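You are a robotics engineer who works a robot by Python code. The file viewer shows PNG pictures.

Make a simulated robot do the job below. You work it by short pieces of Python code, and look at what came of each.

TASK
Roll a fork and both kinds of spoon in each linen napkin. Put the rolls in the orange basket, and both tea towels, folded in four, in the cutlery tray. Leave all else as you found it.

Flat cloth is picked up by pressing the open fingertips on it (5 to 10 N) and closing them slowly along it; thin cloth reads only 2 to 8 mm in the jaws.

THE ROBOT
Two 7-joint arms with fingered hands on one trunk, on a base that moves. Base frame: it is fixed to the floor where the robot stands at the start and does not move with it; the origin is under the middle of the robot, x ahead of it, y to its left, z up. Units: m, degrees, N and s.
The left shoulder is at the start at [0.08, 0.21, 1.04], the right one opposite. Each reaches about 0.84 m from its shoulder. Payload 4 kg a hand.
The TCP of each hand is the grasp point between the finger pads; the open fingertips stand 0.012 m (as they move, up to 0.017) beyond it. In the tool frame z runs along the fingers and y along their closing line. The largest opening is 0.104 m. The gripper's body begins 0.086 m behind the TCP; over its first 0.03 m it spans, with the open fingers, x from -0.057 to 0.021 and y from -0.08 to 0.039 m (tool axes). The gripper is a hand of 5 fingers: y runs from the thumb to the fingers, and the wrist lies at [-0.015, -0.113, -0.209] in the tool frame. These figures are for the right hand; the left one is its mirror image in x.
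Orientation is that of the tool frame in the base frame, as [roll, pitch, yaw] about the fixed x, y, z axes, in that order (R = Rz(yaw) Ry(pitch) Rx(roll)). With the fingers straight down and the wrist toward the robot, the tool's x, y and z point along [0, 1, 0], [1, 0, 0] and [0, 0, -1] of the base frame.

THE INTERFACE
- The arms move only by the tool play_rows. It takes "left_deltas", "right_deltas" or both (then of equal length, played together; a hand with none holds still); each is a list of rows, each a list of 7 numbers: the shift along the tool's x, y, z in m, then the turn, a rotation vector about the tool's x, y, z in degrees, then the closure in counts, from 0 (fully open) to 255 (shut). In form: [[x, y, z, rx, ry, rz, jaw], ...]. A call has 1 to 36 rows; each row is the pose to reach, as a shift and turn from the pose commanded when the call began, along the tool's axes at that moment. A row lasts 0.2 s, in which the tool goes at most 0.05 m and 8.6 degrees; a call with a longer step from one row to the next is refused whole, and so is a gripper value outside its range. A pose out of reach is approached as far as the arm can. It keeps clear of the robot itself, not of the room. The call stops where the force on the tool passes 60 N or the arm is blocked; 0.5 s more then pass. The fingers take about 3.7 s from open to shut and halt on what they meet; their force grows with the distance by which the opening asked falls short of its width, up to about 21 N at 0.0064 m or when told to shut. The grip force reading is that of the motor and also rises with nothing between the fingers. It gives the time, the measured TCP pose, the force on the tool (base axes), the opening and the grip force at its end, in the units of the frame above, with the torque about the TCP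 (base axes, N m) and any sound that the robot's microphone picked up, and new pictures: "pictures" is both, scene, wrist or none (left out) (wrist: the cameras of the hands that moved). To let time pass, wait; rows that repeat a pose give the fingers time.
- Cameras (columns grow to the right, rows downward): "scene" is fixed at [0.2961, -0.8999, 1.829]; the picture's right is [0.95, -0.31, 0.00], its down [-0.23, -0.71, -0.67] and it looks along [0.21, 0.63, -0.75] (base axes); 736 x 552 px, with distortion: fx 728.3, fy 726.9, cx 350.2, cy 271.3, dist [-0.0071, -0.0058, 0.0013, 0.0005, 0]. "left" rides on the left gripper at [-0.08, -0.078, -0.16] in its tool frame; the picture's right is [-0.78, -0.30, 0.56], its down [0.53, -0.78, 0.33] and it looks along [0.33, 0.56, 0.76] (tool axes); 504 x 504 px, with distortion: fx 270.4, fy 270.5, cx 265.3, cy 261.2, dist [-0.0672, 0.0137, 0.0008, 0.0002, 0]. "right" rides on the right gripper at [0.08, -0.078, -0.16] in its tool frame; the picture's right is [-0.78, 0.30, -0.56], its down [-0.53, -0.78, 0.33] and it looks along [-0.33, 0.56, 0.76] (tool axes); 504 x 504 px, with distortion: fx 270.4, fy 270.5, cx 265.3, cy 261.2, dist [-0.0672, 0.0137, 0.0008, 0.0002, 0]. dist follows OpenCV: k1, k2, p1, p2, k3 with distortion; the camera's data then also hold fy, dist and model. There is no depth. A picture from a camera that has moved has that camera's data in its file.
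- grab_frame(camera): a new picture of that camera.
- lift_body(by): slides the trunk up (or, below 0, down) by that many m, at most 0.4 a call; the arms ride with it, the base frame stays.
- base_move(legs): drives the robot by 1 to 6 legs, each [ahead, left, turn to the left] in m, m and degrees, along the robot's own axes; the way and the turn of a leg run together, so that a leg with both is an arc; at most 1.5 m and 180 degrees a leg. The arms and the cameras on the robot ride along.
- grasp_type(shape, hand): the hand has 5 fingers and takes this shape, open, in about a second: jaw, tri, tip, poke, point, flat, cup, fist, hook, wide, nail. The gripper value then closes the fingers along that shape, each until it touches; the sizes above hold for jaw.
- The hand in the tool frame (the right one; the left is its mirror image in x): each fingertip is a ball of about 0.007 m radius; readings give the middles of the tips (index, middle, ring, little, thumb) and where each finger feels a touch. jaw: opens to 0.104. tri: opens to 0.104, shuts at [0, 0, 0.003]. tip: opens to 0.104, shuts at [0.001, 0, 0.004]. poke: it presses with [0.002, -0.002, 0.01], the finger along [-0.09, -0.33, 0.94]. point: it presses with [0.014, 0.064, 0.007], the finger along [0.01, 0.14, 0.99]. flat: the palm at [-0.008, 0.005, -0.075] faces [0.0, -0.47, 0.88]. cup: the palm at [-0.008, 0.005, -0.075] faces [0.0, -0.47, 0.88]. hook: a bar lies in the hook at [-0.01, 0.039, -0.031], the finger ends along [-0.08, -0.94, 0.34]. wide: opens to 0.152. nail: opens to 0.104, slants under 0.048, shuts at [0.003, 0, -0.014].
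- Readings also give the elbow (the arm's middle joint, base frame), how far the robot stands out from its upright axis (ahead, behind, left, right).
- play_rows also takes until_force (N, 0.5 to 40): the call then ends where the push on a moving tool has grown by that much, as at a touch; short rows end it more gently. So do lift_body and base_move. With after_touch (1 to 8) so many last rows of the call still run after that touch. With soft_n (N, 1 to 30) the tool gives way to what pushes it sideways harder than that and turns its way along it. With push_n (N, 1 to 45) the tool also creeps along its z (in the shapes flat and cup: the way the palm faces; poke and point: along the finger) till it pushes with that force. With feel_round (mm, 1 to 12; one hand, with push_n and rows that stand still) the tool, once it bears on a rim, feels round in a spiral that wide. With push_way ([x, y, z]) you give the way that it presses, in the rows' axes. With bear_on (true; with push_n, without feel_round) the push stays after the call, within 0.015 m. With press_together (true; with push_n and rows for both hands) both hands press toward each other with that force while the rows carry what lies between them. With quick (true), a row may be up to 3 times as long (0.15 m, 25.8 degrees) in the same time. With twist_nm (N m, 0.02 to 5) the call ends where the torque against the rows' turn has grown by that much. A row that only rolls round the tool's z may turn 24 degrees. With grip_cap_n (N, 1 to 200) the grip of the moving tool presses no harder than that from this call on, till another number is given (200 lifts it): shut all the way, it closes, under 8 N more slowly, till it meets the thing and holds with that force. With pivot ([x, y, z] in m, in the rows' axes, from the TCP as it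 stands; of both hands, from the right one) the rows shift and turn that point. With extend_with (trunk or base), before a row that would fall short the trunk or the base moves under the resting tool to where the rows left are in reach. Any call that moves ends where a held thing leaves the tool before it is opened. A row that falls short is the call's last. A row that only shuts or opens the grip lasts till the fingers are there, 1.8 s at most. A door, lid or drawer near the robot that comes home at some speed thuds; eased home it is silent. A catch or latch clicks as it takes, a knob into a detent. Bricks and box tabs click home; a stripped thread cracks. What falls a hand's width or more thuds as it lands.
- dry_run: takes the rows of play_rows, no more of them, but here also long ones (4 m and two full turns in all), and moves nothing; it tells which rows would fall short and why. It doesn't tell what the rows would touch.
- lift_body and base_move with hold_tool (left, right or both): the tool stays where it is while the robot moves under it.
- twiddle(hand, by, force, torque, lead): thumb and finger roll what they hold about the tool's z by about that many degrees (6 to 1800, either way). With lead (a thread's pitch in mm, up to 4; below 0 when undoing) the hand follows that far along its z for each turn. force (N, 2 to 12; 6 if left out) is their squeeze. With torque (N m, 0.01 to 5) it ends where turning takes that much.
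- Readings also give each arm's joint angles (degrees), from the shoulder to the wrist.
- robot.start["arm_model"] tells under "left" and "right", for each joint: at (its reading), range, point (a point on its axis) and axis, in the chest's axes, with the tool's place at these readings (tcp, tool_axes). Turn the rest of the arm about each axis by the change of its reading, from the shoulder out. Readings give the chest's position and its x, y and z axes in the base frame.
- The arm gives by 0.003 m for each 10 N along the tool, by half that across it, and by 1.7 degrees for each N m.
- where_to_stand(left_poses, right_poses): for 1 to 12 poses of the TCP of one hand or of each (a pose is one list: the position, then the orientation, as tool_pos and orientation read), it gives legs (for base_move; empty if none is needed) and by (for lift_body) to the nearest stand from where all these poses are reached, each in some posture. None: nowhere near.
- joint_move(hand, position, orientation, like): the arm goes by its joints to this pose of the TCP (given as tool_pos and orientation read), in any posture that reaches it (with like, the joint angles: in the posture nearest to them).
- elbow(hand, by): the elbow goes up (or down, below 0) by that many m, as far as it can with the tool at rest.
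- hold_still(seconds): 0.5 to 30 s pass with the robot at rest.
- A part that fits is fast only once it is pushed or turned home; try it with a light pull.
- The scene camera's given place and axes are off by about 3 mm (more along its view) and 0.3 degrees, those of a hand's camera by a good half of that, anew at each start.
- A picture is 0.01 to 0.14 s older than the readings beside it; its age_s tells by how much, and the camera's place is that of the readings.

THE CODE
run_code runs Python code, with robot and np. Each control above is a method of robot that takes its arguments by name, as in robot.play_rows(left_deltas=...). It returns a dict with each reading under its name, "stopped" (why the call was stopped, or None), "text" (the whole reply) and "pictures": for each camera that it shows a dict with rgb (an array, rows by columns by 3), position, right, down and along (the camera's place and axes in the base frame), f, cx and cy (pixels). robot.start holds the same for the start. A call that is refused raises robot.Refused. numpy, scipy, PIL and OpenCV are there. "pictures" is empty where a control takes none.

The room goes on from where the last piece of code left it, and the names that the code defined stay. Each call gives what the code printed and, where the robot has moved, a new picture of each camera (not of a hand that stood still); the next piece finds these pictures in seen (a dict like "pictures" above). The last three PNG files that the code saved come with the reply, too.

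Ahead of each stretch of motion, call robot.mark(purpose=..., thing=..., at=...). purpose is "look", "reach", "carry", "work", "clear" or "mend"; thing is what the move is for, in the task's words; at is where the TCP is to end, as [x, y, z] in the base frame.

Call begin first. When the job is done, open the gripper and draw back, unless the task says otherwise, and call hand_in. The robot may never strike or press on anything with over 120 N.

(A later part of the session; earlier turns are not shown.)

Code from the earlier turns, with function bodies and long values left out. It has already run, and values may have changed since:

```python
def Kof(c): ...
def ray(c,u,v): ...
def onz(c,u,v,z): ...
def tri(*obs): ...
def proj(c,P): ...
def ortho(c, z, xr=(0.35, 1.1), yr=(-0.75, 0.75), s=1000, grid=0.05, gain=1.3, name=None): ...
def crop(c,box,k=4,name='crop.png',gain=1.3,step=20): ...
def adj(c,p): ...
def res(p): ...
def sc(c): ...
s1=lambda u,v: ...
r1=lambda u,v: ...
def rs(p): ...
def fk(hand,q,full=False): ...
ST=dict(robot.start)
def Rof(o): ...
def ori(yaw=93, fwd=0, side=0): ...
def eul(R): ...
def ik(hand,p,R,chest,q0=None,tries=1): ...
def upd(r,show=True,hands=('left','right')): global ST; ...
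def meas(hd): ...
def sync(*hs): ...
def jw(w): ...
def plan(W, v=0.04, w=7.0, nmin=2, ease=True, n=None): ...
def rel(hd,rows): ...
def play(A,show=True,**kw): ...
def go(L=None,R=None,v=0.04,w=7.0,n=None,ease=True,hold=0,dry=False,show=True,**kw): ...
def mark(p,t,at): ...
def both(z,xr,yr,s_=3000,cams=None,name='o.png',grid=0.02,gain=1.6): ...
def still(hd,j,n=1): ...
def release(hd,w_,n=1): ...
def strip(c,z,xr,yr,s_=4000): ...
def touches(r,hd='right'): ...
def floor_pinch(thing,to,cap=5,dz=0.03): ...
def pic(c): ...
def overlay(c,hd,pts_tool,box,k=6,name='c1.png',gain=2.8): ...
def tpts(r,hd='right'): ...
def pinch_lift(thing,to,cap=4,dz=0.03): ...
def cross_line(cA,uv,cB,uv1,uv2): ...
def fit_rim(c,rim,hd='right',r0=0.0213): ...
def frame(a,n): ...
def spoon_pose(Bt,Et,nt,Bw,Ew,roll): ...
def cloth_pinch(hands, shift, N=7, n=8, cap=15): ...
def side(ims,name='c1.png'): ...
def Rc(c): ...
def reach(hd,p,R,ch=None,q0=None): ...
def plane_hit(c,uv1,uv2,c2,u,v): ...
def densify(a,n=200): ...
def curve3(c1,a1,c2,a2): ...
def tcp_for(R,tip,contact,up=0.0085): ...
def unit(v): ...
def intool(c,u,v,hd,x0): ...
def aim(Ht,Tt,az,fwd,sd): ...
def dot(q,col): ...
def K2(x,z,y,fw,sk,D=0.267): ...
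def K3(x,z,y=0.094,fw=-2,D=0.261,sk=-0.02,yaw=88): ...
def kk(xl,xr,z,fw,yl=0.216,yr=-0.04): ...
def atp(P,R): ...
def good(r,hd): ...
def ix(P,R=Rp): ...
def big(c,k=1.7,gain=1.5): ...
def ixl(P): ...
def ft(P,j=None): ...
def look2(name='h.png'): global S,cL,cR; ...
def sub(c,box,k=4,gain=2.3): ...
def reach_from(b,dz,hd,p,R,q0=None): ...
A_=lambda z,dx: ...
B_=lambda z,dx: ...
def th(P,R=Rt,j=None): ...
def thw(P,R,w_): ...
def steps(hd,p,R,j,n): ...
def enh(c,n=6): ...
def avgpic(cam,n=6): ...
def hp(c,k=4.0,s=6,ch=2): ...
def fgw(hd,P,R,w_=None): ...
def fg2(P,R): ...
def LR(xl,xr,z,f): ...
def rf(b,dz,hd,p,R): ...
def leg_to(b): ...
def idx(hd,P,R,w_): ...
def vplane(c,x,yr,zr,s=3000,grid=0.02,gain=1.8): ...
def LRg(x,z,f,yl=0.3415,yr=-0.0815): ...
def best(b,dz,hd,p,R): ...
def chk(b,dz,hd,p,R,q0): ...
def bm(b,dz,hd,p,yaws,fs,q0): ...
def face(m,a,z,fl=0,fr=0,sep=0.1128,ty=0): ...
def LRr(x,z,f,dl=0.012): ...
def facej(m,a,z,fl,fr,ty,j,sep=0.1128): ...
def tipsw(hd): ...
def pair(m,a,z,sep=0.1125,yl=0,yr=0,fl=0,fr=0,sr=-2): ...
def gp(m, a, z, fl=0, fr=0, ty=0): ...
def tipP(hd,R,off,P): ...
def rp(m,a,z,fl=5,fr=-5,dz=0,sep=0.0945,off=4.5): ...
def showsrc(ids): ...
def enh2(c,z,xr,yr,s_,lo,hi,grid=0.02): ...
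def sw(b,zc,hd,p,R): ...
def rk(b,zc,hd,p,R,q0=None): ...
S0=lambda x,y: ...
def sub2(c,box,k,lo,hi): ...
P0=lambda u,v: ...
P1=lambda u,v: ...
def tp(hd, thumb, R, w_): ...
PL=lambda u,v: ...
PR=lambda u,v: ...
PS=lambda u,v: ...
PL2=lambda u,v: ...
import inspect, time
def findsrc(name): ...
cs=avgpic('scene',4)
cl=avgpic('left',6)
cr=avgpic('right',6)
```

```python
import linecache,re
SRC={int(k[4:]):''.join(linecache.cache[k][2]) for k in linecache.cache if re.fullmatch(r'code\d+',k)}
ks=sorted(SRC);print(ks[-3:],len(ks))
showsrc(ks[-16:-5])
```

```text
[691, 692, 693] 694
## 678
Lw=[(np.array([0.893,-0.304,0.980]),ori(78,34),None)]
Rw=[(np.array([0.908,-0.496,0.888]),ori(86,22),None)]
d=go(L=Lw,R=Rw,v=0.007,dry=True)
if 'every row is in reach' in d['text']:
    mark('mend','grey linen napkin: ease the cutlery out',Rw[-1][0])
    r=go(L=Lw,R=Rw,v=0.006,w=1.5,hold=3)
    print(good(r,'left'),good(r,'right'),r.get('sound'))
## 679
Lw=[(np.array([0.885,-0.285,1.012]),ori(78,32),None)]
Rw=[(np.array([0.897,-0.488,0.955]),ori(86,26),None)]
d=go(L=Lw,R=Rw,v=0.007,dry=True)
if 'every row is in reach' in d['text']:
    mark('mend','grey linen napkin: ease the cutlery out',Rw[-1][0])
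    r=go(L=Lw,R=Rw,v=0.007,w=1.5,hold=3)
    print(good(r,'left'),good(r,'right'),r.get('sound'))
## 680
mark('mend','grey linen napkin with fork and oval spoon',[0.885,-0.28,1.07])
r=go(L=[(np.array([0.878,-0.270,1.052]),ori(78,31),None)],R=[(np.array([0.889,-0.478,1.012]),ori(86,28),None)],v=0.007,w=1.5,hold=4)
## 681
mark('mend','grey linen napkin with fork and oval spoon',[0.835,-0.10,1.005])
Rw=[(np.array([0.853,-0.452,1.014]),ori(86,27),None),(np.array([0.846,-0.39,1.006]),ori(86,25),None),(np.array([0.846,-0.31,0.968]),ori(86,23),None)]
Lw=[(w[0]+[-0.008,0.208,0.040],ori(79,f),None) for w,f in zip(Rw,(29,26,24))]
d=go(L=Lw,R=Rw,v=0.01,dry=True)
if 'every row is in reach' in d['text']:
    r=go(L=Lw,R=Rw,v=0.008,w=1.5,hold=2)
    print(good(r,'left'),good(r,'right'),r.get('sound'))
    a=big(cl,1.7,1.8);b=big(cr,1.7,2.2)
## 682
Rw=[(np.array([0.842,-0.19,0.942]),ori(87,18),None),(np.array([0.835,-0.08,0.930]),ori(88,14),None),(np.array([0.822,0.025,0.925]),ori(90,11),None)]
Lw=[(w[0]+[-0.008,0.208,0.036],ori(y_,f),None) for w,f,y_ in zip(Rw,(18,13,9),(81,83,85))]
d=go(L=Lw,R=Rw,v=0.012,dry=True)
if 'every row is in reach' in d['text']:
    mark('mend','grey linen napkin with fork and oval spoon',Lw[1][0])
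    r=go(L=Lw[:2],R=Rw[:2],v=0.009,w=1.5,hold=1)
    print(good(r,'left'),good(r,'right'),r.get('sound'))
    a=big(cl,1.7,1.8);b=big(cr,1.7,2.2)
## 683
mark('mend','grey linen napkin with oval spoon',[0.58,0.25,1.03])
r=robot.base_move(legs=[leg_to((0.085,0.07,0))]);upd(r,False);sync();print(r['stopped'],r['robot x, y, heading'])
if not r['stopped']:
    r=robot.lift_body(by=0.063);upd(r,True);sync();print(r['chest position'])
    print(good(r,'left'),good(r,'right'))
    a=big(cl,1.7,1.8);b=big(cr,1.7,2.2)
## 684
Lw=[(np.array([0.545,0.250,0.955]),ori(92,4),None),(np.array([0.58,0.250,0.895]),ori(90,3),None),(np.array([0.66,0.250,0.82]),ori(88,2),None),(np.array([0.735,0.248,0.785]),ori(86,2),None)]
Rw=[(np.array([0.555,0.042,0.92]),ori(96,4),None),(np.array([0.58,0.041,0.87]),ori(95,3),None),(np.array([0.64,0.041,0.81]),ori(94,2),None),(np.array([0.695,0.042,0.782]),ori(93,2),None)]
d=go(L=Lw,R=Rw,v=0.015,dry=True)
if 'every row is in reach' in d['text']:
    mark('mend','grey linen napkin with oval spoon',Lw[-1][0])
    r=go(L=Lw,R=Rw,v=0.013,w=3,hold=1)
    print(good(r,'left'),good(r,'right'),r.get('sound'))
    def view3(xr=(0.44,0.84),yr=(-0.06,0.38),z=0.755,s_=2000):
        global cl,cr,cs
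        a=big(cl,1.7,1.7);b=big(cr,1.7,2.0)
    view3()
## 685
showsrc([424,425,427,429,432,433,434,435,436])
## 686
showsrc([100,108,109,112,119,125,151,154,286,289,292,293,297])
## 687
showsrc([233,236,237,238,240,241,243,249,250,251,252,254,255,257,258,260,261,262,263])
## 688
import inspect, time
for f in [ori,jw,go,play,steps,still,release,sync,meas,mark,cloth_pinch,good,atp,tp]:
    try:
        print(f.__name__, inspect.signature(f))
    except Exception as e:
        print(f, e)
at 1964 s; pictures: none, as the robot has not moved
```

```python
showsrc([236,237,238,240,241,243,249,250,251,252,254,255,257,258,260,261,262,263])
```

```text
## 236

mark('reach','oval spoon',(0.5745,-0.3125,0.7725))
r=go(R=[((0.574,-0.3135,0.79),ori(22,-11,-3),jw(0.019)),((0.5748,-0.3128,0.7727),ori(22,-14,-4),jw(0.018))],v=0.013,w=6,show=False)
r=play(still('right',255,2),grip_cap_n=5);print(r['right_fingertips'])
if not r['stopped'] and touches(r)>=3:
    mark('carry','oval spoon',(0.535,0.08,0.776))
    r=go(R=[(CMD['right'][0]+[0.003,0.001,0.028],None,255)],v=0.009);print(r['right_fingertips'])
S=pic('scene');cR=pic('right')
side([crop(S,(345,330,465,440),7,None,1.4,10),crop(cR,(80,190,360,400),3,None,1.7,20)],'a.png')
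## 237

mark('mend','oval spoon',(0.5735,-0.3128,0.774))
r=go(R=[((0.5745,-0.3125,0.7725),ori(22,-10,-4),jw(0.012)),((0.5738,-0.3125,0.7745),ori(22,-5,-4),jw(0.018))],n=5,hold=1)
time.sleep(0.6)
S=pic('scene');cR=pic('right')
side([crop(S,(345,340,465,440),7,None,1.4,10),crop(cR,(90,200,330,380),4,None,1.7,10)],'a.png')
## 238

for uv in [(230,301),(250,311.5),(257,315),(268,321)]:print(onz(cR,*uv,0.7695).round(4))
q=onz(cR,257,315,0.7695)
r=go(R=[((q[0]-0.0005,q[1]-0.0004,0.7732),ori(21.5,0,-3),jw(0.014))],n=2,show=False);print(r['right_tool_pos'])
r=play(still('right',255,6),grip_cap_n=6);print(r['right_fingertips'])
if not r['stopped'] and touches(r)>=3:
    mark('carry','oval spoon',(0.535,0.08,0.776))
    r=go(R=[(CMD['right'][0]+[0.003,0.001,0.028],None,255)],v=0.007,ease=False);print(r['right_fingertips'])
S=pic('scene');cR=pic('right')
side([crop(S,(345,330,465,440),7,None,1.4,10),crop(cR,(80,190,360,400),3,None,1.7,20)],'a.png')
## 240

mark('mend','oval spoon',(0.571,-0.311,0.7755))
r=go(R=[((0.5708,-0.3112,0.7738),None,jw(0.012)),((0.5708,-0.3112,0.7757),ori(22,0,-2),jw(0.016))],n=5,hold=1)
time.sleep(0.6)
S=pic('scene');cR=pic('right')
side([crop(S,(345,340,465,440),7,None,1.4,10),crop(cR,(90,200,330,380),4,None,1.7,10)],'a.png')
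## 241

r=play(still('right',255,3),grip_cap_n=5);print(r['right_fingertips'])
if not r['stopped'] and touches(r)>=3:
    mark('carry','oval spoon',(0.535,0.08,0.776))
    r=go(R=[(CMD['right'][0]+[0.006,0.002,0.028],None,255)],v=0.007,ease=False);print(r['right_fingertips'])
S=pic('scene');cR=pic('right')
side([crop(S,(345,330,465,440),7,None,1.4,10),crop(cR,(80,190,360,400),3,None,1.7,20)],'a.png')
## 243

mark('mend','oval spoon',(0.531,-0.325,0.7675))
r=go(R=[((0.545,-0.319,0.797),ori(23,2,0),jw(0.045)),((0.5315,-0.3252,0.782),ori(23.5,3,0),jw(0.05)),((0.531,-0.3255,0.7682),ori(23.5,4,0),jw(0.05))],v=0.013,until_force=7)
S=pic('scene');cR=pic('right')
side([crop(S,(335,360,445,450),7,None,1.4,10),crop(cR,(180,240,330,380),6,None,1.8,10)],'a.png')
## 249

mark('carry','oval spoon',(0.55,0.02,0.785))
r=go(R=[((0.543,-0.341,0.79),None,255),((0.552,-0.33,0.826),None,255)],v=0.009,grip_cap_n=14);print(r['right_fingertips'])
S=pic('scene');cR=pic('right')
side([crop(S,(335,310,475,430),6,None,1.4,10),crop(cR,(0,180,330,380),3,None,1.8,20)],'a.png')
## 250

p,R_=meas('right')
E,e=tri((S,451.5,347),(cR,30,214));Et=R_.inv().apply(E-p);print(E,e,Et)
Bt=np.array([0.001,-0.0155,0.012]);print(np.linalg.norm(Et-Bt),proj(cR,p+R_.apply(Bt)))
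pp,RR=spoon_pose(Bt,Et,[0,-0.66,-0.75],[0.540,0.028,0.7725],[0.550,0.185,0.762],16)
Rm=Slerp([0,1],Rot.concatenate([CMD['right'][1],RR]))
mark('carry','oval spoon',pp)
r=go(R=[((0.555,-0.26,0.832),Rm(0.2),255),((0.556,-0.10,0.825),Rm(0.7),255),(pp+[0,-0.008,0.025],RR,255),(pp+[0,0,0.006],RR,255)],v=0.03,w=6)
S=pic('scene');cR=pic('right')
## 251

r=go(R=[(pp+[0,0.003,-0.001],RR,255)],n=3,until_force=6)
mark('clear','oval spoon',(0.565,0.02,0.81))
r=go(R=[(CMD['right'][0]+[0.002,0,0.002],None,jw(0.014))],n=3,ease=False,show=False)
p=CMD['right'][0]
mark('reach','round spoon',(0.778,-0.128,0.765))
r=go(R=[(p+[0.004,0,0.03],None,jw(0.018)),((0.68,-0.05,0.835),ori(85,-5,-6),jw(0.024)),((0.772,-0.12,0.825),ori(85,5,-12),jw(0.026))],v=0.035)
S=pic('scene');cR=pic('right');cL=pic('left')
crop(S,(260,190,360,310),7,'a.png',1.7,10)
## 252

mark('reach','round spoon',(0.804,-0.124,0.766))
Rg=ori(91,5,-11)
r=go(R=[((0.800,-0.121,0.795),Rg,jw(0.026)),((0.8062,-0.124,0.777),Rg,jw(0.026))],v=0.02,show=False)
r=go(R=[((0.8055,-0.124,0.771),Rg,None),((0.8035,-0.124,0.7665),Rg,None)],v=0.005,until_force=5)
cR=pic('right');I1=crop(cR,(180,240,330,380),6,None,1.8,10)
if not r['stopped'] or 1:
    p=CMD['right'][0]
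    r=go(R=[(p+[-0.0065,0,0.0003],None,jw(0.013))],n=4,ease=False);print(r['right_fingertips'])
cR=pic('right')
side([I1,crop(cR,(180,240,330,380),6,None,1.8,10)],'a.png')
## 254

mark('mend','round spoon',(0.799,-0.129,0.762))
sync('right');p=CMD['right'][0]
r=go(R=[(p+[0,-0.001,0.003],ori(91,3,-8),jw(0.04)),((0.7995,-0.1285,0.766),ori(91,0,-5),jw(0.052))],n=6,show=False)
r=play(still('right',JAW['right'],5),push_n=3);print(r['right_fingertips'])
cR=pic('right');I1=crop(cR,(180,240,330,380),6,None,1.8,10)
r=play(still('right',255,4),push_n=3,grip_cap_n=11);print(r['right_fingertips'])
cR=pic('right')
side([I1,crop(cR,(180,240,330,380),6,None,1.8,10)],'a.png')
## 255

sync('right');p=CMD['right'][0]
mark('mend','round spoon',(0.801,-0.106,0.767))
r=go(R=[(p+[0.001,0.008,-0.0012],ori(91,0,-7),255),(p+[0.002,0.022,-0.0015],ori(91,0,-7),255)],v=0.006)
S=pic('scene');cR=pic('right')
## 257

p=CMD['right'][0]
mark('carry','round spoon',(0.55,0.03,0.78))
r=go(R=[(p+[0,0,0.02],None,255)],v=0.004,ease=False);print(r['right_fingertips']);sync('right')
S=pic('scene');cR=pic('right')
side([crop(S,(410,210,520,320),7,None,1.6,10),crop(cR,(20,150,330,380),3,None,1.8,20)],'a.png')
## 258

mark('mend','round spoon',(0.792,-0.005,0.766))
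r=go(R=[((0.796,-0.1085,0.771),None,jw(0.04))],n=5,show=False)
r=go(R=[((0.795,-0.09,0.79),ori(91,0,0),jw(0.036)),((0.792,-0.01,0.79),ori(91,0,2),jw(0.026))],v=0.025)
S=pic('scene');cR=pic('right');cL=pic('left')
## 260

mark('mend','round spoon',(0.80,-0.065,0.80))
r=go(R=[((0.7935,0.003,0.7637),None,jw(0.018))],n=4,ease=False,show=False)
r=go(R=[((0.794,-0.005,0.785),ori(90,0,3),jw(0.02)),((0.80,-0.062,0.805),ori(96,0,0),jw(0.02))],v=0.025,show=False)
r=upd(robot.grasp_type(shape='nail',hand='right'),hands=('right',));JAW['right']=0;sync('right')
S=pic('scene');cR=pic('right')
## 261

mark('mend','round spoon',(0.805,-0.074,0.747))
r=go(R=[((0.8045,-0.072,0.785),ori(97),jw(0.03)),((0.8052,-0.074,0.7505),ori(97),jw(0.015))],v=0.012,hold=1);print(r['right_fingertips'])
r=play(still('right',JAW['right'],8),push_n=3);print(r['right_fingertips'])
cR=pic('right')
crop(cR,(180,240,360,400),6,'a.png',1.8,10)
## 262

r=play(still('right',255,4),push_n=3,grip_cap_n=5);print(r['right_fingertips'])
if not r['stopped']:
    mark('carry','round spoon',(0.55,0.06,0.77))
    p=CMD['right'][0]
    r=go(R=[(p+[0,0,0.034],None,255)],v=0.008);print(r['right_fingertips']);sync('right')
S=pic('scene');cR=pic('right')
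side([crop(S,(410,200,520,320),7,None,1.6,10),crop(cR,(60,150,370,400),3,None,1.8,20)],'a.png')
## 263

mark('carry','round spoon',(0.553,0.068,0.775))
r=go(R=[((0.77,-0.05,0.787),ori(95),255),((0.65,0.03,0.79),ori(90),255),((0.575,0.066,0.79),ori(87),255)],v=0.02)
S=pic('scene');cR=pic('right')
at 1964 s; pictures: none, as the robot has not moved
```

```python
showsrc([424,425,427,429,432,433,434,435,436])
```

```text
## 424
mark('clear','oval spoon',[0.52,0.36,0.85])
r=play(still('left',jw(0.028),1),show=False,grip_cap_n=15)
p,R=CMD['left']
r=go(L=[(p+[0,0,0.035],R,None),((0.56,0.25,0.85),ori(92,0),jw(0.04)),((0.51,0.37,0.85),ori(80,0),jw(0.045))],v=0.04)
mark('reach','round spoon',[0.58,-0.47,0.80])
r=robot.grasp_type(shape='nail',hand='right');upd(r,False);JAW['right']=0;sync('right')
Rr=ori(17,0)
r=go(R=[(atp((0.60,-0.44,0.88),ori(35,3)),ori(35,3),jw(0.04)),(atp((0.58,-0.470,0.815),Rr),Rr,jw(0.018))],v=0.04)
look2()
side([big(cR,1.8,1.5),sub(S,(230,130,480,330),4,1.8)],'c1.png')
## 425
Rr=ori(17,5)
mark('reach','round spoon',atp((0.5805,-0.470,0.763),Rr))
r=go(R=[(atp((0.5805,-0.4695,0.785),Rr),Rr,jw(0.014)),(atp((0.5805,-0.4695,0.7635),Rr),Rr,jw(0.014))],v=0.015)
p,R=CMD['right']
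r=play({'right':[(p,R,j) for j in (240,255,255,255)]},grip_cap_n=5)
mark('carry','round spoon',[0.59,0.15,0.78])
r=play({'right':[(p+[0,0,0.006*i],R,255) for i in range(1,8)]})
look2()
side([crop(cR,(60,160,360,420),3,None,2.2,10),crop(S,(390,410,520,530),7,None,2.0,10)],'c1.png')
## 427
mark('mend','round spoon',atp((0.578,-0.464,0.7635),ori(24,5)))
r=go(R=[(atp((0.579,-0.467,0.785),ori(20,5)),ori(20,5),255),(atp((0.578,-0.464,0.7635),ori(24,5)),ori(24,5),255)],v=0.009)
look2()
side([crop(cR,(60,160,360,420),3,None,2.6,10),crop(S,(390,410,520,530),7,None,2.0,10)],'c1.png')
## 429
E,e=tri((S,480.5,449),(cR,106,200.5));print(E,e)
p,R=meas('right');T=p+R.apply([0.0035,0,-0.0155]);print(T,np.linalg.norm(E-T),np.degrees(np.arctan2(*(E-T)[[1,0]])))
d=(E-T)*[1,1,0];d/=np.linalg.norm(d)
sh=-d*(0.1195-np.linalg.norm(E-T));print(sh)
p,R=CMD['right']
mark('carry','round spoon',[0.59,0.15,0.78])
rows=[(p+sh,R,255),(p+sh,R,255)]+[(p+sh+d*0.001*i+[0,0,0.004*i],R,255) for i in range(1,6)]
r=play({'right':rows})
look2()
side([crop(cR,(60,160,360,420),3,None,2.6,10),crop(S,(390,410,520,530),7,None,2.0,10)],'c1.png')
## 432
r=go(R=[(atp((0.5895,0.138,0.7775),Rr),Rr,255)],v=0.008)
mark('clear','round spoon',[0.56,0.15,0.80])
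p,R=CMD['right']
r=play({'right':[(p,R,j) for j in (235,215,jw(0.034))]},grip_cap_n=15)
r=go(R=[(p+[0,0,0.035],R,None),((0.545,0.153,0.825),ori(88,0),None)],v=0.02)
look2()
side([big(cR,1.8,2.0),crop(S,(260,150,390,290),7,None,2.0,10)],'c1.png')
## 433
mark('reach','fork',[0.532,0.154,0.7633])
r=robot.grasp_type(shape='tri',hand='right');upd(r,False);JAW['right']=0;sync('right')
Rr=ori(89,0)
r=go(R=[((0.536,0.154,0.80),Rr,jw(0.03)),((0.532,0.154,0.78),Rr,jw(0.014))],v=0.008,hold=3)
look2()
crop(cR,(150,230,350,400),6,'c1.png',2.4,10)
## 434
r=go(R=[((0.533,0.156,0.7638),Rr,None)],v=0.008)
p,R=CMD['right']
r=play({'right':[(p,R,j) for j in (240,255,255,255)]},grip_cap_n=6)
mark('carry','fork',[0.594,0.156,0.782])
r=play({'right':[(p+[0,0,0.005*i],R,255) for i in range(1,7)]})
look2()
side([big(cR,1.8,2.0),crop(S,(260,150,390,290),7,None,2.0,10)],'c1.png')
## 435
mark('mend','fork',[0.533,0.156,0.762])
p,R=CMD['right']
r=play({'right':[(p,R,jw(0.013))]},grip_cap_n=6,show=False)
r=go(R=[((0.5325,0.156,0.763),Rr,None)],v=0.008)
r=play(still('right',JAW['right'],2),push_n=3)
p,R=CMD['right']
r=play({'right':[(p,R,j) for j in (240,255,255,255)]},grip_cap_n=6,push_n=3)
p,R=CMD['right']
r=play({'right':[(p+[0,0,0.004*i],R,255) for i in range(1,7)]});sync('right')
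look2()
side([big(cR,1.8,2.0),crop(S,(260,150,390,290),7,None,2.0,10)],'c1.png')
## 436
mark('carry','fork',[0.569,0.158,0.764])
Rr=ori(92,0)
r=go(R=[((0.546,0.158,0.774),ori(91,0),255),((0.556,0.158,0.765),Rr,255),((0.569,0.158,0.7642),Rr,255)],v=0.008)
look2()
side([big(cR,1.8,2.0),crop(S,(260,150,390,290),7,None,2.0,10)],'c1.png')
at 1964 s; pictures: none, as the robot has not moved
```

```python
showsrc(list(range(437,456)))
```

```text
## 437
mark('work','fork and spoons',[0.594,0.152,0.765])
p,R=CMD['right']
r=play({'right':[(p+[-0.003,0,0],R,jw(0.014))]*2},show=False,grip_cap_n=4)
r=go(R=[(p+[-0.003,0,0.022],R,jw(0.016)),((0.58,0.154,0.796),R,jw(0.05)),((0.591,0.152,0.790),R,jw(0.066)),((0.591,0.152,0.7652),R,jw(0.066))],v=0.01)
p,R=CMD['right']
r=play({'right':[(p+[0.003*i/7,0,0],R,jw(0.066-0.036*i/7)) for i in range(1,8)]+[(p+[0.003,0,0],R,jw(0.03))]},grip_cap_n=3)
look2()
side([big(cR,1.8,2.0),crop(S,(260,150,390,290),7,None,2.0,10)],'c1.png')
## 438
p,R=CMD['right']
r=play({'right':[(p+[0.002*i,0,0],R,jw(0.03-0.004*i)) for i in range(1,4)]},grip_cap_n=3)
p,R=CMD['right']
mark('clear','fork and spoons',[0.53,0.07,0.83])
r=play({'right':[(p,R,jw(0.034))]},grip_cap_n=15,show=False)
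r=go(R=[(p+[0,0,0.04],R,jw(0.04)),((0.56,0.09,0.83),ori(98,0),jw(0.045)),((0.50,0.04,0.83),ori(100,0),jw(0.045))],v=0.03)
look2()
side([big(cR,1.8,2.0),crop(S,(240,140,450,290),4,None,2.0,10)],'c1.png')
## 439
for hd,yw,y in (('left',12,0.268),('right',172,0.04)):
    for x,z in ((0.495,0.765),(0.57,0.84),(0.64,0.775)):
        print(hd,x,z,reach(hd,[x,y,z],ori(yw,0)))
RL=ori(12,0);RR=ori(172,0)
r=go(L=[((0.50,0.31,0.83),ori(45,0),None),((0.489,0.269,0.80),RL,jw(0.045))],R=[((0.50,0.04,0.82),ori(136,0),None),((0.50,0.040,0.80),RR,jw(0.045))],dry=True)
## 440
mark('reach','linen napkin',[0.50,0.04,0.766])
r=go(L=[((0.50,0.31,0.83),ori(45,0),None),((0.489,0.269,0.795),RL,jw(0.045))],R=[((0.50,0.04,0.82),ori(136,0),None),((0.50,0.040,0.795),RR,jw(0.045))])
look2()
side([big(cL,1.8,2.0),big(cR,1.8,2.0)],'c1.png')
## 441
r=go(L=[((0.491,0.275,0.766),RL,None)],R=[((0.501,0.042,0.766),RR,None)],v=0.02,show=False)
mark('work','linen napkin',[0.635,0.06,0.78])
r=cloth_pinch(['left','right'],{'left':RL.apply([0,0.019,0]),'right':RR.apply([0,0.019,0])},N=10,n=11,cap=16)
pL,_=CMD['left'];pR,_=CMD['right']
r=go(L=[(pL+[0.003,0,0.025],RL,255)],R=[(pR+[0.003,0,0.025],RR,255)],v=0.01);sync()
look2()
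side([big(cL,1.8,2.0),big(cR,1.8,2.0)],'c1.png')
crop(S,(220,130,450,310),5,'a.png',2.0,10)
## 442
RL=ori(92,0);RR=ori(96,0)
mark('mend','linen napkin',[0.522,0.045,0.766])
r=go(L=[((0.50,0.268,0.80),ori(50,0),jw(0.03)),((0.509,0.275,0.795),RL,jw(0.045))],R=[((0.515,0.052,0.80),ori(135,0),jw(0.03)),((0.522,0.045,0.795),RR,jw(0.045))])
look2()
side([big(cL,1.8,2.0),big(cR,1.8,2.0)],'c1.png')
## 443
RL=ori(96,0);RR=ori(92,0)
r=go(L=[((0.509,0.270,0.766),RL,None)],R=[((0.5215,0.048,0.766),RR,None)],v=0.02,show=False)
mark('work','linen napkin',[0.60,0.05,0.79])
r=cloth_pinch(['left','right'],{'left':RL.apply([0,0.0225,0]),'right':RR.apply([0,0.0225,0])},N=10,n=11,cap=16)
look2()
side([big(cL,1.8,2.0),big(cR,1.8,2.0)],'c1.png')
crop(S,(220,130,450,310),5,'a.png',2.0,10)
## 444

## 445
mark('mend','linen napkin',[0.495,0.275,0.766])
RL=ori(96,3)
p,R=CMD['left']
r=go(L=[(p+[0,0,0.012],R,255)],v=0.01,show=False);sync('left')
pT=thw((0.4665,0.271,0.7615),RL,0.047);print(pT[0])
r=go(L=[((0.51,0.273,0.785),RL,jw(0.035)),(pT[0]+[0,0,0.012],RL,jw(0.047)),pT],v=0.008,show=False)
r=cloth_pinch(['left'],{'left':RL.apply([0,0.0235,0])},N=10,n=11,cap=16)
look2()
side([big(cL,1.8,2.0),big(cR,1.8,2.0)],'c1.png')
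## 446
mark('work','linen napkin',[0.60,0.05,0.795])
sync()
pL,RL=CMD['left'];pR,RR=CMD['right']
r=go(L=[(pL+[0.004,-0.001,0.012],RL,255),((0.545,0.274,0.792),ori(92,3),255),((0.568,0.273,0.798),ori(88,3),255)],R=[(pR+[0.002,0.001,0.012],RR,255),((0.556,0.050,0.790),ori(93,2),255),((0.574,0.051,0.798),ori(94,3),255)],v=0.009);sync()
look2()
side([big(cL,1.8,2.0),big(cR,1.8,2.0)],'c1.png')
crop(S,(220,130,450,310),5,'a.png',2.0,10)
## 447
r=go(L=[((0.590,0.273,0.797),ori(86,3),255),((0.610,0.272,0.791),ori(85,3),255)],R=[((0.593,0.051,0.799),ori(94,3),255),((0.611,0.051,0.796),ori(95,3),255)],v=0.007);sync()
look2()
side([big(cL,1.8,2.0),big(cR,1.8,2.0)],'c1.png')
crop(S,(220,130,450,310),5,'a.png',2.0,10)
## 448
for z in (0.765,0.775,0.785):print(onz(cR,185,257,z).round(3),onz(cL,485,150,z).round(3))
## 449
RL=ori(85,3);RR=ori(95,3)
r=go(L=[((0.620,0.272,0.775),RL,255)],R=[((0.624,0.051,0.783),RR,255)],v=0.006);sync()
mark('clear','linen napkin',[0.60,0.05,0.83])
pL,_=CMD['left'];pR,_=CMD['right']
r=play({'left':[(pL+[0.003*i,0,0],RL,jw(0.008*i)) for i in range(1,5)],'right':[(pR+[0.003*i,0,0],RR,jw(0.008*i)) for i in range(1,5)]},show=False)
pL,_=CMD['left'];pR,_=CMD['right']
r=go(L=[(pL+[0,0,0.03],RL,jw(0.04)),((0.60,0.27,0.835),ori(80,3),jw(0.05))],R=[(pR+[0,0,0.03],RR,jw(0.04)),((0.60,0.055,0.835),ori(100,3),jw(0.05))],v=0.015)
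look2()
side([big(cL,1.8,2.0),big(cR,1.8,2.0)],'c1.png')
crop(S,(220,130,450,310),5,'a.png',2.0,10)
## 450
RL=ori(78,0,0);RR=ori(102,0,0)
for s_ in (12,-12):
    print(s_,ori(78,0,s_).apply([0,0,-0.16]).round(3))
RL=ori(78,0,12) if ori(78,0,12).apply([0,0,-1])[1]>0 else ori(78,0,-12)
RR=ori(102,0,12) if ori(102,0,12).apply([0,0,-1])[1]<0 else ori(102,0,-12)
pL=np.array([0.590,0.228,0.789]);pR=np.array([0.590,0.098,0.800])
mark('work','linen napkin',[0.652,0.098,0.768])
r=go(L=[(pL+[0,0.005,0.015],RL,jw(0.016)),(pL,RL,jw(0.006))],R=[(pR+[0,-0.005,0.015],RR,jw(0.016)),(pR,RR,jw(0.006))],v=0.012,dry=True)
## 451
r=go(L=[(pL+[0,0.005,0.015],RL,jw(0.016)),(pL,RL,jw(0.006))],R=[(pR+[0,-0.005,0.015],RR,jw(0.016)),(pR,RR,jw(0.006))],v=0.012)
cL0,cR0=cL,cR
look2()
side([crop(cL,(180,180,504,440),3,None,2.4,20),crop(cR,(40,160,364,420),3,None,2.4,20)],'c1.png')
crop(S,(280,150,400,290),7,'a.png',2.2,10)
## 452
r=go(L=[((0.581,0.226,0.786),RL,None),((0.582,0.226,0.779),RL,None),((0.600,0.226,0.779),RL,None)],R=[((0.581,0.100,0.797),RR,None),((0.582,0.100,0.790),RR,None),((0.600,0.100,0.790),RR,None)],v=0.005)
look2()
side([crop(cL,(180,180,504,440),3,None,2.4,20),crop(cR,(40,160,364,420),3,None,2.4,20)],'c1.png')
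## 453
r=go(L=[((0.600,0.226,0.7735),RL,None),((0.618,0.226,0.7735),RL,None),((0.632,0.226,0.7725),RL,None)],R=[((0.600,0.100,0.789),RR,None),((0.618,0.100,0.789),RR,None),((0.632,0.100,0.788),RR,None)],v=0.005)
look2()
side([crop(cL,(180,180,504,440),3,None,2.4,20),crop(cR,(40,160,364,420),3,None,2.4,20)],'c1.png')
## 454
mark('reach','linen napkin',[0.75,0.06,0.766])
pL,_=CMD['left'];pR,_=CMD['right']
RL2=ori(82,3);RR2=ori(98,3)
r=go(L=[(pL+[0,0,0.025],RL,None),((0.68,0.255,0.825),ori(80,3,-5),jw(0.03)),((0.715,0.268,0.815),RL2,jw(0.045))],R=[(pR+[0,0,0.025],RR,None),((0.69,0.075,0.83),ori(100,3,5),jw(0.03)),((0.735,0.062,0.815),RR2,jw(0.045))],v=0.02)
look2()
side([big(cL,1.8,2.0),big(cR,1.8,2.0)],'c1.png')
crop(S,(260,130,470,310),5,'a.png',2.0,10)
## 455
RL=ori(90,0.5);RR=ori(94,0.5)
pL=np.array([0.7695,0.268,0.766])-RL.apply([0,0.0295,0]);pR=np.array([0.781,0.060,0.766])-RR.apply([0,0.0295,0])
RL=ori(85,0.5);RR=ori(96,0.5)
pL=np.array([0.7695,0.268,0.766])-RL.apply([0,0.0295,0]);pR=np.array([0.781,0.060,0.766])-RR.apply([0,0.0295,0])
r=go(L=[(pL+[-0.003,0,0.015],RL,None),(pL,RL,None)],R=[(pR+[-0.003,0,0.015],RR,None),(pR,RR,None)],v=0.015)
mark('work','linen napkin',[0.585,0.06,0.775])
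r=cloth_pinch(['left','right'],{'left':RL.apply([0,-0.0225,0]),'right':RR.apply([0,-0.0225,0])},N=10,n=11,cap=16)
look2()
side([big(cL,1.8,2.0),big(cR,1.8,2.0)],'c1.png')
at 1964 s; pictures: none, as the robot has not moved
```

```python
showsrc(list(range(456,474)))
```

```text
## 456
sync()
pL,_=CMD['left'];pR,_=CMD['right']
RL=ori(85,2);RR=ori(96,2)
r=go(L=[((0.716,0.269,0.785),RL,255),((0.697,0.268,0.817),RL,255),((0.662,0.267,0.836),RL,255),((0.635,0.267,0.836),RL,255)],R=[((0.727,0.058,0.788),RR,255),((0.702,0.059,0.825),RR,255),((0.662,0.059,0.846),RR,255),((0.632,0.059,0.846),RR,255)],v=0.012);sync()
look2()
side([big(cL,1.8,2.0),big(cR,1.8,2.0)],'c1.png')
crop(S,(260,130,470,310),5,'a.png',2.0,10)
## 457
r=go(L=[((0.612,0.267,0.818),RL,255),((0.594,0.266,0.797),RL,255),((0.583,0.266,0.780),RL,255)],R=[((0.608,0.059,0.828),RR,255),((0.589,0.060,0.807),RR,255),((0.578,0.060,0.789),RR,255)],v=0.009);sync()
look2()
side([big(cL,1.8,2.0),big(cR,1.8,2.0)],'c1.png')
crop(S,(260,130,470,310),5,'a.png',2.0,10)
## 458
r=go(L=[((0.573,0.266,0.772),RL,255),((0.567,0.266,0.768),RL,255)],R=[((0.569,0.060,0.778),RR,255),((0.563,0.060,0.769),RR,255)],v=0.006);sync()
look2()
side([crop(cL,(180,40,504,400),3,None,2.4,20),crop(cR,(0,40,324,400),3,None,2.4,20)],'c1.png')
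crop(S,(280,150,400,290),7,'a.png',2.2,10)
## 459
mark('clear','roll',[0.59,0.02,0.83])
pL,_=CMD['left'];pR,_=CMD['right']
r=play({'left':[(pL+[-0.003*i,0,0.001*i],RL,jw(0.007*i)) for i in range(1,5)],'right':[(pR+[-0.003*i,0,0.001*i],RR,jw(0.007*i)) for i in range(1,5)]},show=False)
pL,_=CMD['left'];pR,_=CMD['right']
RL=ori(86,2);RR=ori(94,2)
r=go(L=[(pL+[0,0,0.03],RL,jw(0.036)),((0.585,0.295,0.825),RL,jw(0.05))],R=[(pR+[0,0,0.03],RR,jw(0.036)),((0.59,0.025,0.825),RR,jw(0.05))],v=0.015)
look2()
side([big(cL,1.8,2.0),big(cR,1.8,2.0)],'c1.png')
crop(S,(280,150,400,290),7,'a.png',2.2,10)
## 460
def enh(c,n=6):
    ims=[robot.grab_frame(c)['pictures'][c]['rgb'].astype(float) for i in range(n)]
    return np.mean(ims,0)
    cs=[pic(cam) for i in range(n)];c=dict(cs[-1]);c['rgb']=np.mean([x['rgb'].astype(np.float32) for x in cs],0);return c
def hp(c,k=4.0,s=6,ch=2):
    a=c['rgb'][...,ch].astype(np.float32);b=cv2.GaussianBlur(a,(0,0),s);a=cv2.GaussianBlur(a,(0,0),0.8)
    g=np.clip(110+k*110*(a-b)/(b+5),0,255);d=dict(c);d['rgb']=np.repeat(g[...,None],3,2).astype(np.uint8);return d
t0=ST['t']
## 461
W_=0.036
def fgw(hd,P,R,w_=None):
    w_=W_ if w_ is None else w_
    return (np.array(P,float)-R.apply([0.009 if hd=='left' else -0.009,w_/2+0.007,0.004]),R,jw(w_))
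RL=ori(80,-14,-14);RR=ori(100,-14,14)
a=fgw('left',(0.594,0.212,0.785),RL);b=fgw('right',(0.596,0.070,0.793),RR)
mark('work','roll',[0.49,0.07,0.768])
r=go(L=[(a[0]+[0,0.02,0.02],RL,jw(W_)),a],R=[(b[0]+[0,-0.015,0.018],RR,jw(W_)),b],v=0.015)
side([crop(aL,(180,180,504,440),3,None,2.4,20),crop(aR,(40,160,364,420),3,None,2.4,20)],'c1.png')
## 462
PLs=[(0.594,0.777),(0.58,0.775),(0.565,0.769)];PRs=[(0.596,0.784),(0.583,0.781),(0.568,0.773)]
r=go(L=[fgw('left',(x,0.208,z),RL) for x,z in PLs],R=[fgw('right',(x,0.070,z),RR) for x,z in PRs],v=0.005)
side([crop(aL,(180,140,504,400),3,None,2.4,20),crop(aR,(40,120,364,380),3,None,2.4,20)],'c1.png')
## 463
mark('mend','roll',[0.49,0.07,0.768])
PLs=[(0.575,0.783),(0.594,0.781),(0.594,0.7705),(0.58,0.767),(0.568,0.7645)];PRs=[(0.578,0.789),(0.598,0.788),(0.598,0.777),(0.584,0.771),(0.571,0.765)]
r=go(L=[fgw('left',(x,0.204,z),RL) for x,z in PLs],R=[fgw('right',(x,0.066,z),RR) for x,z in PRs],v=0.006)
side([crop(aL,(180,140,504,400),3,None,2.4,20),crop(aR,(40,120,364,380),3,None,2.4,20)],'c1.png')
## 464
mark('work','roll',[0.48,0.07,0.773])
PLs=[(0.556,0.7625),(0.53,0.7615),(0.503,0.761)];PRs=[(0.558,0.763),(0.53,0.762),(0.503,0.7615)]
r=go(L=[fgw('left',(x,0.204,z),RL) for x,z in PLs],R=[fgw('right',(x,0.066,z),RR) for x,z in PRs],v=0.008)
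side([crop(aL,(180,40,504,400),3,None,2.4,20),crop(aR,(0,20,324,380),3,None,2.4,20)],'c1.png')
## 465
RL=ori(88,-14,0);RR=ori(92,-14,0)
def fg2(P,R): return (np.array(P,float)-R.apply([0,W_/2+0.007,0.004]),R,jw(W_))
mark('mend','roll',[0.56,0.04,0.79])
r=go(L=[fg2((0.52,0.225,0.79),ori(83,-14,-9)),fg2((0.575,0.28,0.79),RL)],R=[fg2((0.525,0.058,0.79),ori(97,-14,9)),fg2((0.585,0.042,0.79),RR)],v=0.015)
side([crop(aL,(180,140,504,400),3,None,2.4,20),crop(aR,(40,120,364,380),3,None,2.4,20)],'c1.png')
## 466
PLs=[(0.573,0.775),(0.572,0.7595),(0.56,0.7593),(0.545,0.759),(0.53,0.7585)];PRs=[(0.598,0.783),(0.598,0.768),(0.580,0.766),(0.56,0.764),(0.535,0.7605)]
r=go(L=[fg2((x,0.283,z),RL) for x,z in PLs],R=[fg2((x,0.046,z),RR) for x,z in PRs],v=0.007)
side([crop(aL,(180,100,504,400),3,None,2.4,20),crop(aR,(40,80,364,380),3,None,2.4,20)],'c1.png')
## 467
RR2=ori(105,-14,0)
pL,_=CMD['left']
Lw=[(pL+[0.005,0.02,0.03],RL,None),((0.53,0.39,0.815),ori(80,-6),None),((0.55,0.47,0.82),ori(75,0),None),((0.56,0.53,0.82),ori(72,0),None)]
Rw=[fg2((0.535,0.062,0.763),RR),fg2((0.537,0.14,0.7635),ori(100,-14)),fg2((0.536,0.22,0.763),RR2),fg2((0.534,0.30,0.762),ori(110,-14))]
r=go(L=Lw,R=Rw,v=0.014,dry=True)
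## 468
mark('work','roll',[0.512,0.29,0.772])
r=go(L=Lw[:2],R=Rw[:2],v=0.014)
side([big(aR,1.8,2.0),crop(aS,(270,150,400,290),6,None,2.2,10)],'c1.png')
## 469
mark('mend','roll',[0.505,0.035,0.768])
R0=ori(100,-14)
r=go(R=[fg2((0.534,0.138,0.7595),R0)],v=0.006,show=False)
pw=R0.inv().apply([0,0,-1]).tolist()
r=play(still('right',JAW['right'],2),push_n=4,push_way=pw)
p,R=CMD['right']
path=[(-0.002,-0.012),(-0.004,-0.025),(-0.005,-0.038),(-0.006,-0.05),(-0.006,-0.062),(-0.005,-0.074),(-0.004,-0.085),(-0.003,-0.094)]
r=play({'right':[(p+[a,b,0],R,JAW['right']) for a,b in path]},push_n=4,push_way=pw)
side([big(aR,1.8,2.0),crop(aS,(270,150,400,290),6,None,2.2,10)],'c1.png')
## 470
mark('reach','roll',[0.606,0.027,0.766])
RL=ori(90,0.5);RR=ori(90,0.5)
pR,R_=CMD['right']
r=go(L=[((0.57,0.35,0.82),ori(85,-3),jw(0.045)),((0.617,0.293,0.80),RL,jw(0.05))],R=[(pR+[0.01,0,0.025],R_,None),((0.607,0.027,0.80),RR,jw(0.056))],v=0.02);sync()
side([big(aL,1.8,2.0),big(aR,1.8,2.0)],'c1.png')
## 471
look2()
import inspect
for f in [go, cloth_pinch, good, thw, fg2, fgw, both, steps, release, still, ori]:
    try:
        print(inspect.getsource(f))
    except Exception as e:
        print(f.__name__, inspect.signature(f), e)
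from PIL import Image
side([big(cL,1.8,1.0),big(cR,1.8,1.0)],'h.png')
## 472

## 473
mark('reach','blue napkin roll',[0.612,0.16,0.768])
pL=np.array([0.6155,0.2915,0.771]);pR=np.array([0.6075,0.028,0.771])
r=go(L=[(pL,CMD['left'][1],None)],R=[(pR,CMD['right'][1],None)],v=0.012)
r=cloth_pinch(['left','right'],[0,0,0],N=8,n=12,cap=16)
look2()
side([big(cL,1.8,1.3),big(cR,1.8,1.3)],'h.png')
at 1964 s; pictures: none, as the robot has not moved
```

```python
showsrc(list(range(474,493)))
```

```text
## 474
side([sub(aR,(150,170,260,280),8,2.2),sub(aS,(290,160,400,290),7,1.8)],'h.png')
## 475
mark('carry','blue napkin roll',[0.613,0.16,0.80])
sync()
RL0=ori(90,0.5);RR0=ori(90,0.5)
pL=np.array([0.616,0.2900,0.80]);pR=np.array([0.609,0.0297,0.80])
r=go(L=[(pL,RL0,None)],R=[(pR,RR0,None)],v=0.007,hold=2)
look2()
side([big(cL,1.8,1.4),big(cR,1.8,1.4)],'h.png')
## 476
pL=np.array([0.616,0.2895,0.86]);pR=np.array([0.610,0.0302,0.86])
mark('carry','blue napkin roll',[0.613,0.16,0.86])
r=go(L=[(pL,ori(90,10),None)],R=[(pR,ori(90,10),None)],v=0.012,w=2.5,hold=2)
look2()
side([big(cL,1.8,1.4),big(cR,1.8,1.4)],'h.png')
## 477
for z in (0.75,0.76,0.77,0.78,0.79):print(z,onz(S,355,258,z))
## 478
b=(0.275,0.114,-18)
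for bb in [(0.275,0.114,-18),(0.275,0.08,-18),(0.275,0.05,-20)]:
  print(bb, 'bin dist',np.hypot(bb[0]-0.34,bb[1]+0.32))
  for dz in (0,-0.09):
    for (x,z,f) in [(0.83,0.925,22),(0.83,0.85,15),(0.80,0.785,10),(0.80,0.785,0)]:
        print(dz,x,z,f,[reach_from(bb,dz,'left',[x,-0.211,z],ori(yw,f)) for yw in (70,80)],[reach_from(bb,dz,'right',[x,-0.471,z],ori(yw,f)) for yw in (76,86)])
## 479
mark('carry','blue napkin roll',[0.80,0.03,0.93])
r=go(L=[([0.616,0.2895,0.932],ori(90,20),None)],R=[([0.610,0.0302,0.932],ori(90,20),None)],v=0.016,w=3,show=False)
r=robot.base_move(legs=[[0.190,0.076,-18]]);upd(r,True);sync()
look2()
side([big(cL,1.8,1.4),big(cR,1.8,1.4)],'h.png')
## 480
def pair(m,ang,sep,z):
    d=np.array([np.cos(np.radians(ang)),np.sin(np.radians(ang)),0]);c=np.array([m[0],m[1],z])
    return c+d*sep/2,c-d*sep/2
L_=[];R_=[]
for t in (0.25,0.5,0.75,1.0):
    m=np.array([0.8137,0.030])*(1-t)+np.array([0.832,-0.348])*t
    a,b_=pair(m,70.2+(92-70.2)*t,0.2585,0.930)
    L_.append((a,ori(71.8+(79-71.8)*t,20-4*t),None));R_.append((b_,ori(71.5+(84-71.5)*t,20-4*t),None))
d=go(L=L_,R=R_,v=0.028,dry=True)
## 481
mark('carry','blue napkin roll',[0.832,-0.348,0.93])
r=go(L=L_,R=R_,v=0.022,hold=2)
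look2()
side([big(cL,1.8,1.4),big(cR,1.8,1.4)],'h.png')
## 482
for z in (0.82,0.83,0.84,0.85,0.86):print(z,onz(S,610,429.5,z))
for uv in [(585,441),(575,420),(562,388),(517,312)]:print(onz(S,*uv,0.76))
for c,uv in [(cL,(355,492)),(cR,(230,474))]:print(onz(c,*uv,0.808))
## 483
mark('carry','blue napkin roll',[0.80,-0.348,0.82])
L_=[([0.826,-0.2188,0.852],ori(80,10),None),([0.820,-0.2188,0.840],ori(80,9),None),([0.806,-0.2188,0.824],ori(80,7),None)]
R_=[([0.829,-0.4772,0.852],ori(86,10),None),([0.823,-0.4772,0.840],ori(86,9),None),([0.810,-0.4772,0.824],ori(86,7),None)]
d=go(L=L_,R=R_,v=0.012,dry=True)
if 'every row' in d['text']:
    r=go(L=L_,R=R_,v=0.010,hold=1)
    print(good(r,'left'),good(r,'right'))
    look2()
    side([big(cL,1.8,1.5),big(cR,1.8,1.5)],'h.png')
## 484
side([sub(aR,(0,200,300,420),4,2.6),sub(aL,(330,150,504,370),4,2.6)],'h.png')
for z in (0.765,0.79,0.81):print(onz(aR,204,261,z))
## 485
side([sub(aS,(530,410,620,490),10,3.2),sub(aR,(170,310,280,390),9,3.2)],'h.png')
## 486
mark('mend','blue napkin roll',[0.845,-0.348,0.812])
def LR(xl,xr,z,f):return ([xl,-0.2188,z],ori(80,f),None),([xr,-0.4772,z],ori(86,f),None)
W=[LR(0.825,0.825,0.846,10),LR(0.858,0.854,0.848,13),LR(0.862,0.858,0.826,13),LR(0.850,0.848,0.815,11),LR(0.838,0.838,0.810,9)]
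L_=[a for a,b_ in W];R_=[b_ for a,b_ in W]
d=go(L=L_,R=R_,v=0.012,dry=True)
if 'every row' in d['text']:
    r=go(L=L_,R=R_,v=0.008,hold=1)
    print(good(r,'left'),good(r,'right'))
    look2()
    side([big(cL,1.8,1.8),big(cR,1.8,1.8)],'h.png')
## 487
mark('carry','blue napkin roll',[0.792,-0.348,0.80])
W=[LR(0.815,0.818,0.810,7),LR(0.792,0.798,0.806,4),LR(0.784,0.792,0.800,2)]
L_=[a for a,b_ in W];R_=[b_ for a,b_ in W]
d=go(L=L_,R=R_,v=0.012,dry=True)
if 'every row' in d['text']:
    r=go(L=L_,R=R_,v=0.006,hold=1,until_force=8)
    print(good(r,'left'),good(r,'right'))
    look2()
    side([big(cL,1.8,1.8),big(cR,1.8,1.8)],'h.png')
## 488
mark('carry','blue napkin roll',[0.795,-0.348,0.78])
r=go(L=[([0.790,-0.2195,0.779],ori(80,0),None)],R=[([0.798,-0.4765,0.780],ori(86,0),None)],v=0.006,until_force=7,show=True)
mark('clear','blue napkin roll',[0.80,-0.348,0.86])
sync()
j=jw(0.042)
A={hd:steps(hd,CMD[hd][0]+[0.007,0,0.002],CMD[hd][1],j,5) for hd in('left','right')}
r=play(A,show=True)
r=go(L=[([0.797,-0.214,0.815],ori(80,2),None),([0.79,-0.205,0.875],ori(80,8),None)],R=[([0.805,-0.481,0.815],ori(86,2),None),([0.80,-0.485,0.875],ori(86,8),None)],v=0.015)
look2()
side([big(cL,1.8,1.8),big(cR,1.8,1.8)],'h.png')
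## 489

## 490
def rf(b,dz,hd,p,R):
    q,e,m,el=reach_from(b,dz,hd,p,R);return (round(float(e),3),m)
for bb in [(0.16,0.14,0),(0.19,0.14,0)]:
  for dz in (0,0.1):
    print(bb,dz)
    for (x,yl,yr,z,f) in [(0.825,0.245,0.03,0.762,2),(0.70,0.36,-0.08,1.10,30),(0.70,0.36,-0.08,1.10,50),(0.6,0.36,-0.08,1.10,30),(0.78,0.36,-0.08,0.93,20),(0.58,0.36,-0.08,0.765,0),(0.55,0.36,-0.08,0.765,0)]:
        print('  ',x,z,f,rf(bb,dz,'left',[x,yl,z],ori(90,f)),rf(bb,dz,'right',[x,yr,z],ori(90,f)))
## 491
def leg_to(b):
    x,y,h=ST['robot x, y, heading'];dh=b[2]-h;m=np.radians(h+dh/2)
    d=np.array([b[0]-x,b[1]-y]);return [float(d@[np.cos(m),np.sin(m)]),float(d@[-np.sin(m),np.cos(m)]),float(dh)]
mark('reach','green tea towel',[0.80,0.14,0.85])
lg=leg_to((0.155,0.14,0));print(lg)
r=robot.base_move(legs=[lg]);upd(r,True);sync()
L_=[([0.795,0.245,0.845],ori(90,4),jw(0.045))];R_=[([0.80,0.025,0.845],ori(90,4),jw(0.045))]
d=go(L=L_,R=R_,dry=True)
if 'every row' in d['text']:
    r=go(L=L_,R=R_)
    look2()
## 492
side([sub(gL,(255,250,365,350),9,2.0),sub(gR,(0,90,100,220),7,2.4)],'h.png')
at 1964 s; pictures: none, as the robot has not moved
```

```python
out=[]
for i in sorted(SRC):
    if not (60<=i<=232): continue
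    m=re.findall(r"mark\('(\w+)','([^']+)'",SRC[i])
    if m: out.append(f"{i}:"+','.join(sorted(set(a[:2]+'/'+b[:12] for a,b in m))))
print(' '.join(out))
```

```text
60:me/round spoon 62:ca/round spoon 66:ca/round spoon 67:cl/round spoon 68:re/linen napkin 69:wo/linen napkin 70:me/linen napkin 71:wo/linen napkin 73:me/linen napkin 74:wo/linen napkin 77:wo/linen napkin 78:cl/linen napkin,re/linen napkin 79:re/linen napkin 80:wo/linen napkin 81:cl/linen napkin,re/linen napkin 82:me/linen napkin 85:re/linen napkin,wo/linen napkin 86:wo/linen napkin 90:wo/linen napkin 97:re/grey napkin ,wo/grey napkin 99:re/grey napkin  100:wo/grey napkin  104:me/fork 106:me/spoon 108:me/oval spoon 109:me/oval spoon 112:me/grey napkin,me/oval spoon 116:me/round spoon 119:me/oval spoon 123:me/grey napkin,me/oval spoon 125:me/oval spoon 126:me/grey napkin 127:me/grey napkin 128:me/oval spoon 130:me/grey napkin 132:me/fork 134:me/fork 139:me/fork 140:me/fork 143:me/fork 144:me/grey napkin 146:me/grey napkin 147:cl/fork,me/grey napkin 149:me/grey napkin 150:me/grey napkin 151:me/oval spoon 153:me/grey napkin 154:me/oval spoon 156:me/grey napkin 158:me/grey napkin 159:re/fork 160:ca/fork 161:ca/fork 162:cl/fork,re/oval spoon 164:re/oval spoon 167:ca/oval spoon 171:cl/oval spoon 172:cl/oval spoon,me/oval spoon 173:me/grey napkin 175:me/grey napkin 178:me/grey napkin 179:me/grey napkin 181:me/grey napkin 182:me/grey napkin 183:me/grey napkin 187:me/grey napkin 189:me/grey napkin 191:me/grey napkin 192:me/grey napkin 193:me/grey napkin 196:me/grey napkin 199:me/grey napkin 202:me/grey linen n 206:me/grey linen n 209:me/grey linen n 211:me/grey linen n 213:me/grey linen n 216:cl/grey linen n 218:re/fork 219:re/fork 220:ca/fork,re/fork 224:me/fork 225:ca/fork 228:ca/fork 231:me/fork 232:ca/fork
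at 1964 s; pictures: none, as the robot has not moved
```

```python
showsrc([108,109,112,119,123,125,128,149,150,151,153,154,156])
```

```text
## 108
sync('right')
mark('mend','oval spoon',(0.603,0.052,0.777))
r=go(R=[((0.603,0.052,0.777),ori(92,1,15),jw(0.006))],n=6,ease=False,grip_cap_n=5,show=False)
r=play(still('right',255,3),grip_cap_n=5)
S=pic('scene');cL=pic('left');cR=pic('right')
side([crop(cL,(280,220,480,350),4,None,gain=2.3),crop(cR,(130,240,380,390),4,None,gain=2.4)],'c1.png')
## 109
mark('mend','oval spoon',(0.617,-0.055,0.782))
r=go(R=[((0.610,0.002,0.780),None,255)],v=0.009,grip_cap_n=8,pictures='wrist')
S=pic('scene');cL=pic('left');cR=pic('right')
side([crop(cL,(230,200,504,400),3,None,gain=2.3),crop(cR,(60,200,380,400),3,None,gain=2.4)],'c1.png')
## 112
sync()
mark('mend','grey napkin',(0.67,-0.06,0.782))
pl,pr=CMD['left'][0],CMD['right'][0]
r=go(L=[(pl+[0.05,0,0.003],None,255)],R=[(pr+[0.05,0.002,0.003],None,255)],v=0.012,grip_cap_n=12,show=False)
mark('mend','oval spoon',(0.672,-0.085,0.785))
r=go(R=[(CMD['right'][0]+[0.002,-0.02,0.0],None,255)],v=0.005,grip_cap_n=14,hold=1)
## 119
mark('mend','oval spoon',(0.749,0.054,0.762))
r=go(R=[((0.66,-0.09,0.825),ori(88,4,8),jw(0.012)),((0.742,0.046,0.822),ori(128,3,4),jw(0.026)),((0.749,0.054,0.792),ori(132,3,4),jw(0.026))],v=0.04,w=7)
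S=pic('scene');cL=pic('left');cR=pic('right')
## 123
sync()
play(still('right',255,2),grip_cap_n=15,show=False)
mark('mend','grey napkin',(0.67,0.195,0.84))
play(still('left',jw(0.025),1),show=False)
r=go(L=[((0.667,0.175,0.79),None,jw(0.028)),((0.675,0.20,0.85),ori(98,3,-22),jw(0.03))],v=0.03,show=False)
mark('mend','oval spoon',(0.712,0.022,0.787))
r=go(R=[((0.74,0.047,0.775),ori(131,2,10),255),((0.712,0.022,0.787),ori(103,2,18),255)],v=0.012,w=4)
S=pic('scene');cL=pic('left');cR=pic('right')
side([crop(cL,(200,150,504,504),3,None,gain=2.2),crop(cR,(0,150,300,504),3,None,gain=2.3)],'c1.png')
## 125
mark('mend','oval spoon',(0.692,0.144,0.823))
r=go(L=[((0.691,0.158,0.853),ori(96,3,-18),jw(0.028)),((0.692,0.144,0.823),ori(96,2,-16),jw(0.026))],v=0.02,show=False)
r=play(still('left',255,6),grip_cap_n=10)
## 128
sync()
mark('mend','oval spoon',(0.68,0.30,0.815))
r=go(L=[((0.688,0.21,0.82),ori(88,2,-16),255),((0.675,0.295,0.815),ori(78,2,-16),255)],v=0.012,w=4,grip_cap_n=18)
## 149
mark('mend','grey napkin',(0.592,0.095,0.875))
r=go(R=[((0.595,0.01,0.875),ori(92,0,52),jw(0.10)),((0.592,0.105,0.872),ori(92,0,55),jw(0.10))],v=0.03,show=False)
r=go(R=[((0.592,0.105,0.872),None,jw(0.04)),((0.592,0.09,0.875),None,255)],n=16,ease=False,hold=3,grip_cap_n=21)
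## 150
mark('mend','grey napkin',(0.58,0.02,0.815))
r=go(R=[((0.58,0.02,0.815),ori(92,0,50),255)],v=0.006,until_force=14)
cL=pic('left')
crop(cL,(230,250,504,440),4,'c1.png',gain=2.2)
## 151
mark('mend','oval spoon',(0.628,0.20,1.13))
r=go(L=[((0.628,0.20,1.13),None,255)],v=0.004,until_force=14)
cL=pic('left')
crop(cL,(230,250,504,440),4,'c1.png',gain=2.2)
## 153
sync()
mark('mend','grey napkin',(0.61,-0.01,0.97))
r=go(R=[((0.60,-0.01,0.88),ori(92,2,38),255),((0.61,-0.01,0.97),ori(92,4,22),255)],L=[((0.61,0.26,1.0),ori(95,3,-12),jw(0.01)),((0.585,0.29,0.88),ori(100,2,-10),jw(0.02))],v=0.025)
S=pic('scene');cL=pic('left');cR=pic('right')
## 154
mark('mend','oval spoon',(0.597,0.20,0.81))
r=go(R=[((0.612,-0.045,0.86),ori(92,4,30),255)],L=[((0.597,0.21,0.825),ori(98,1,-8),255)],v=0.022,grip_cap_n=21)
S=pic('scene');cL=pic('left');cR=pic('right')
## 156
mark('mend','grey napkin',(0.655,-0.20,0.85))
r=go(R=[((0.64,-0.11,0.85),None,255),((0.66,-0.20,0.85),ori(92,4,28),255)],v=0.006,grip_cap_n=21,until_force=15)
at 1964 s; pictures: none, as the robot has not moved
```

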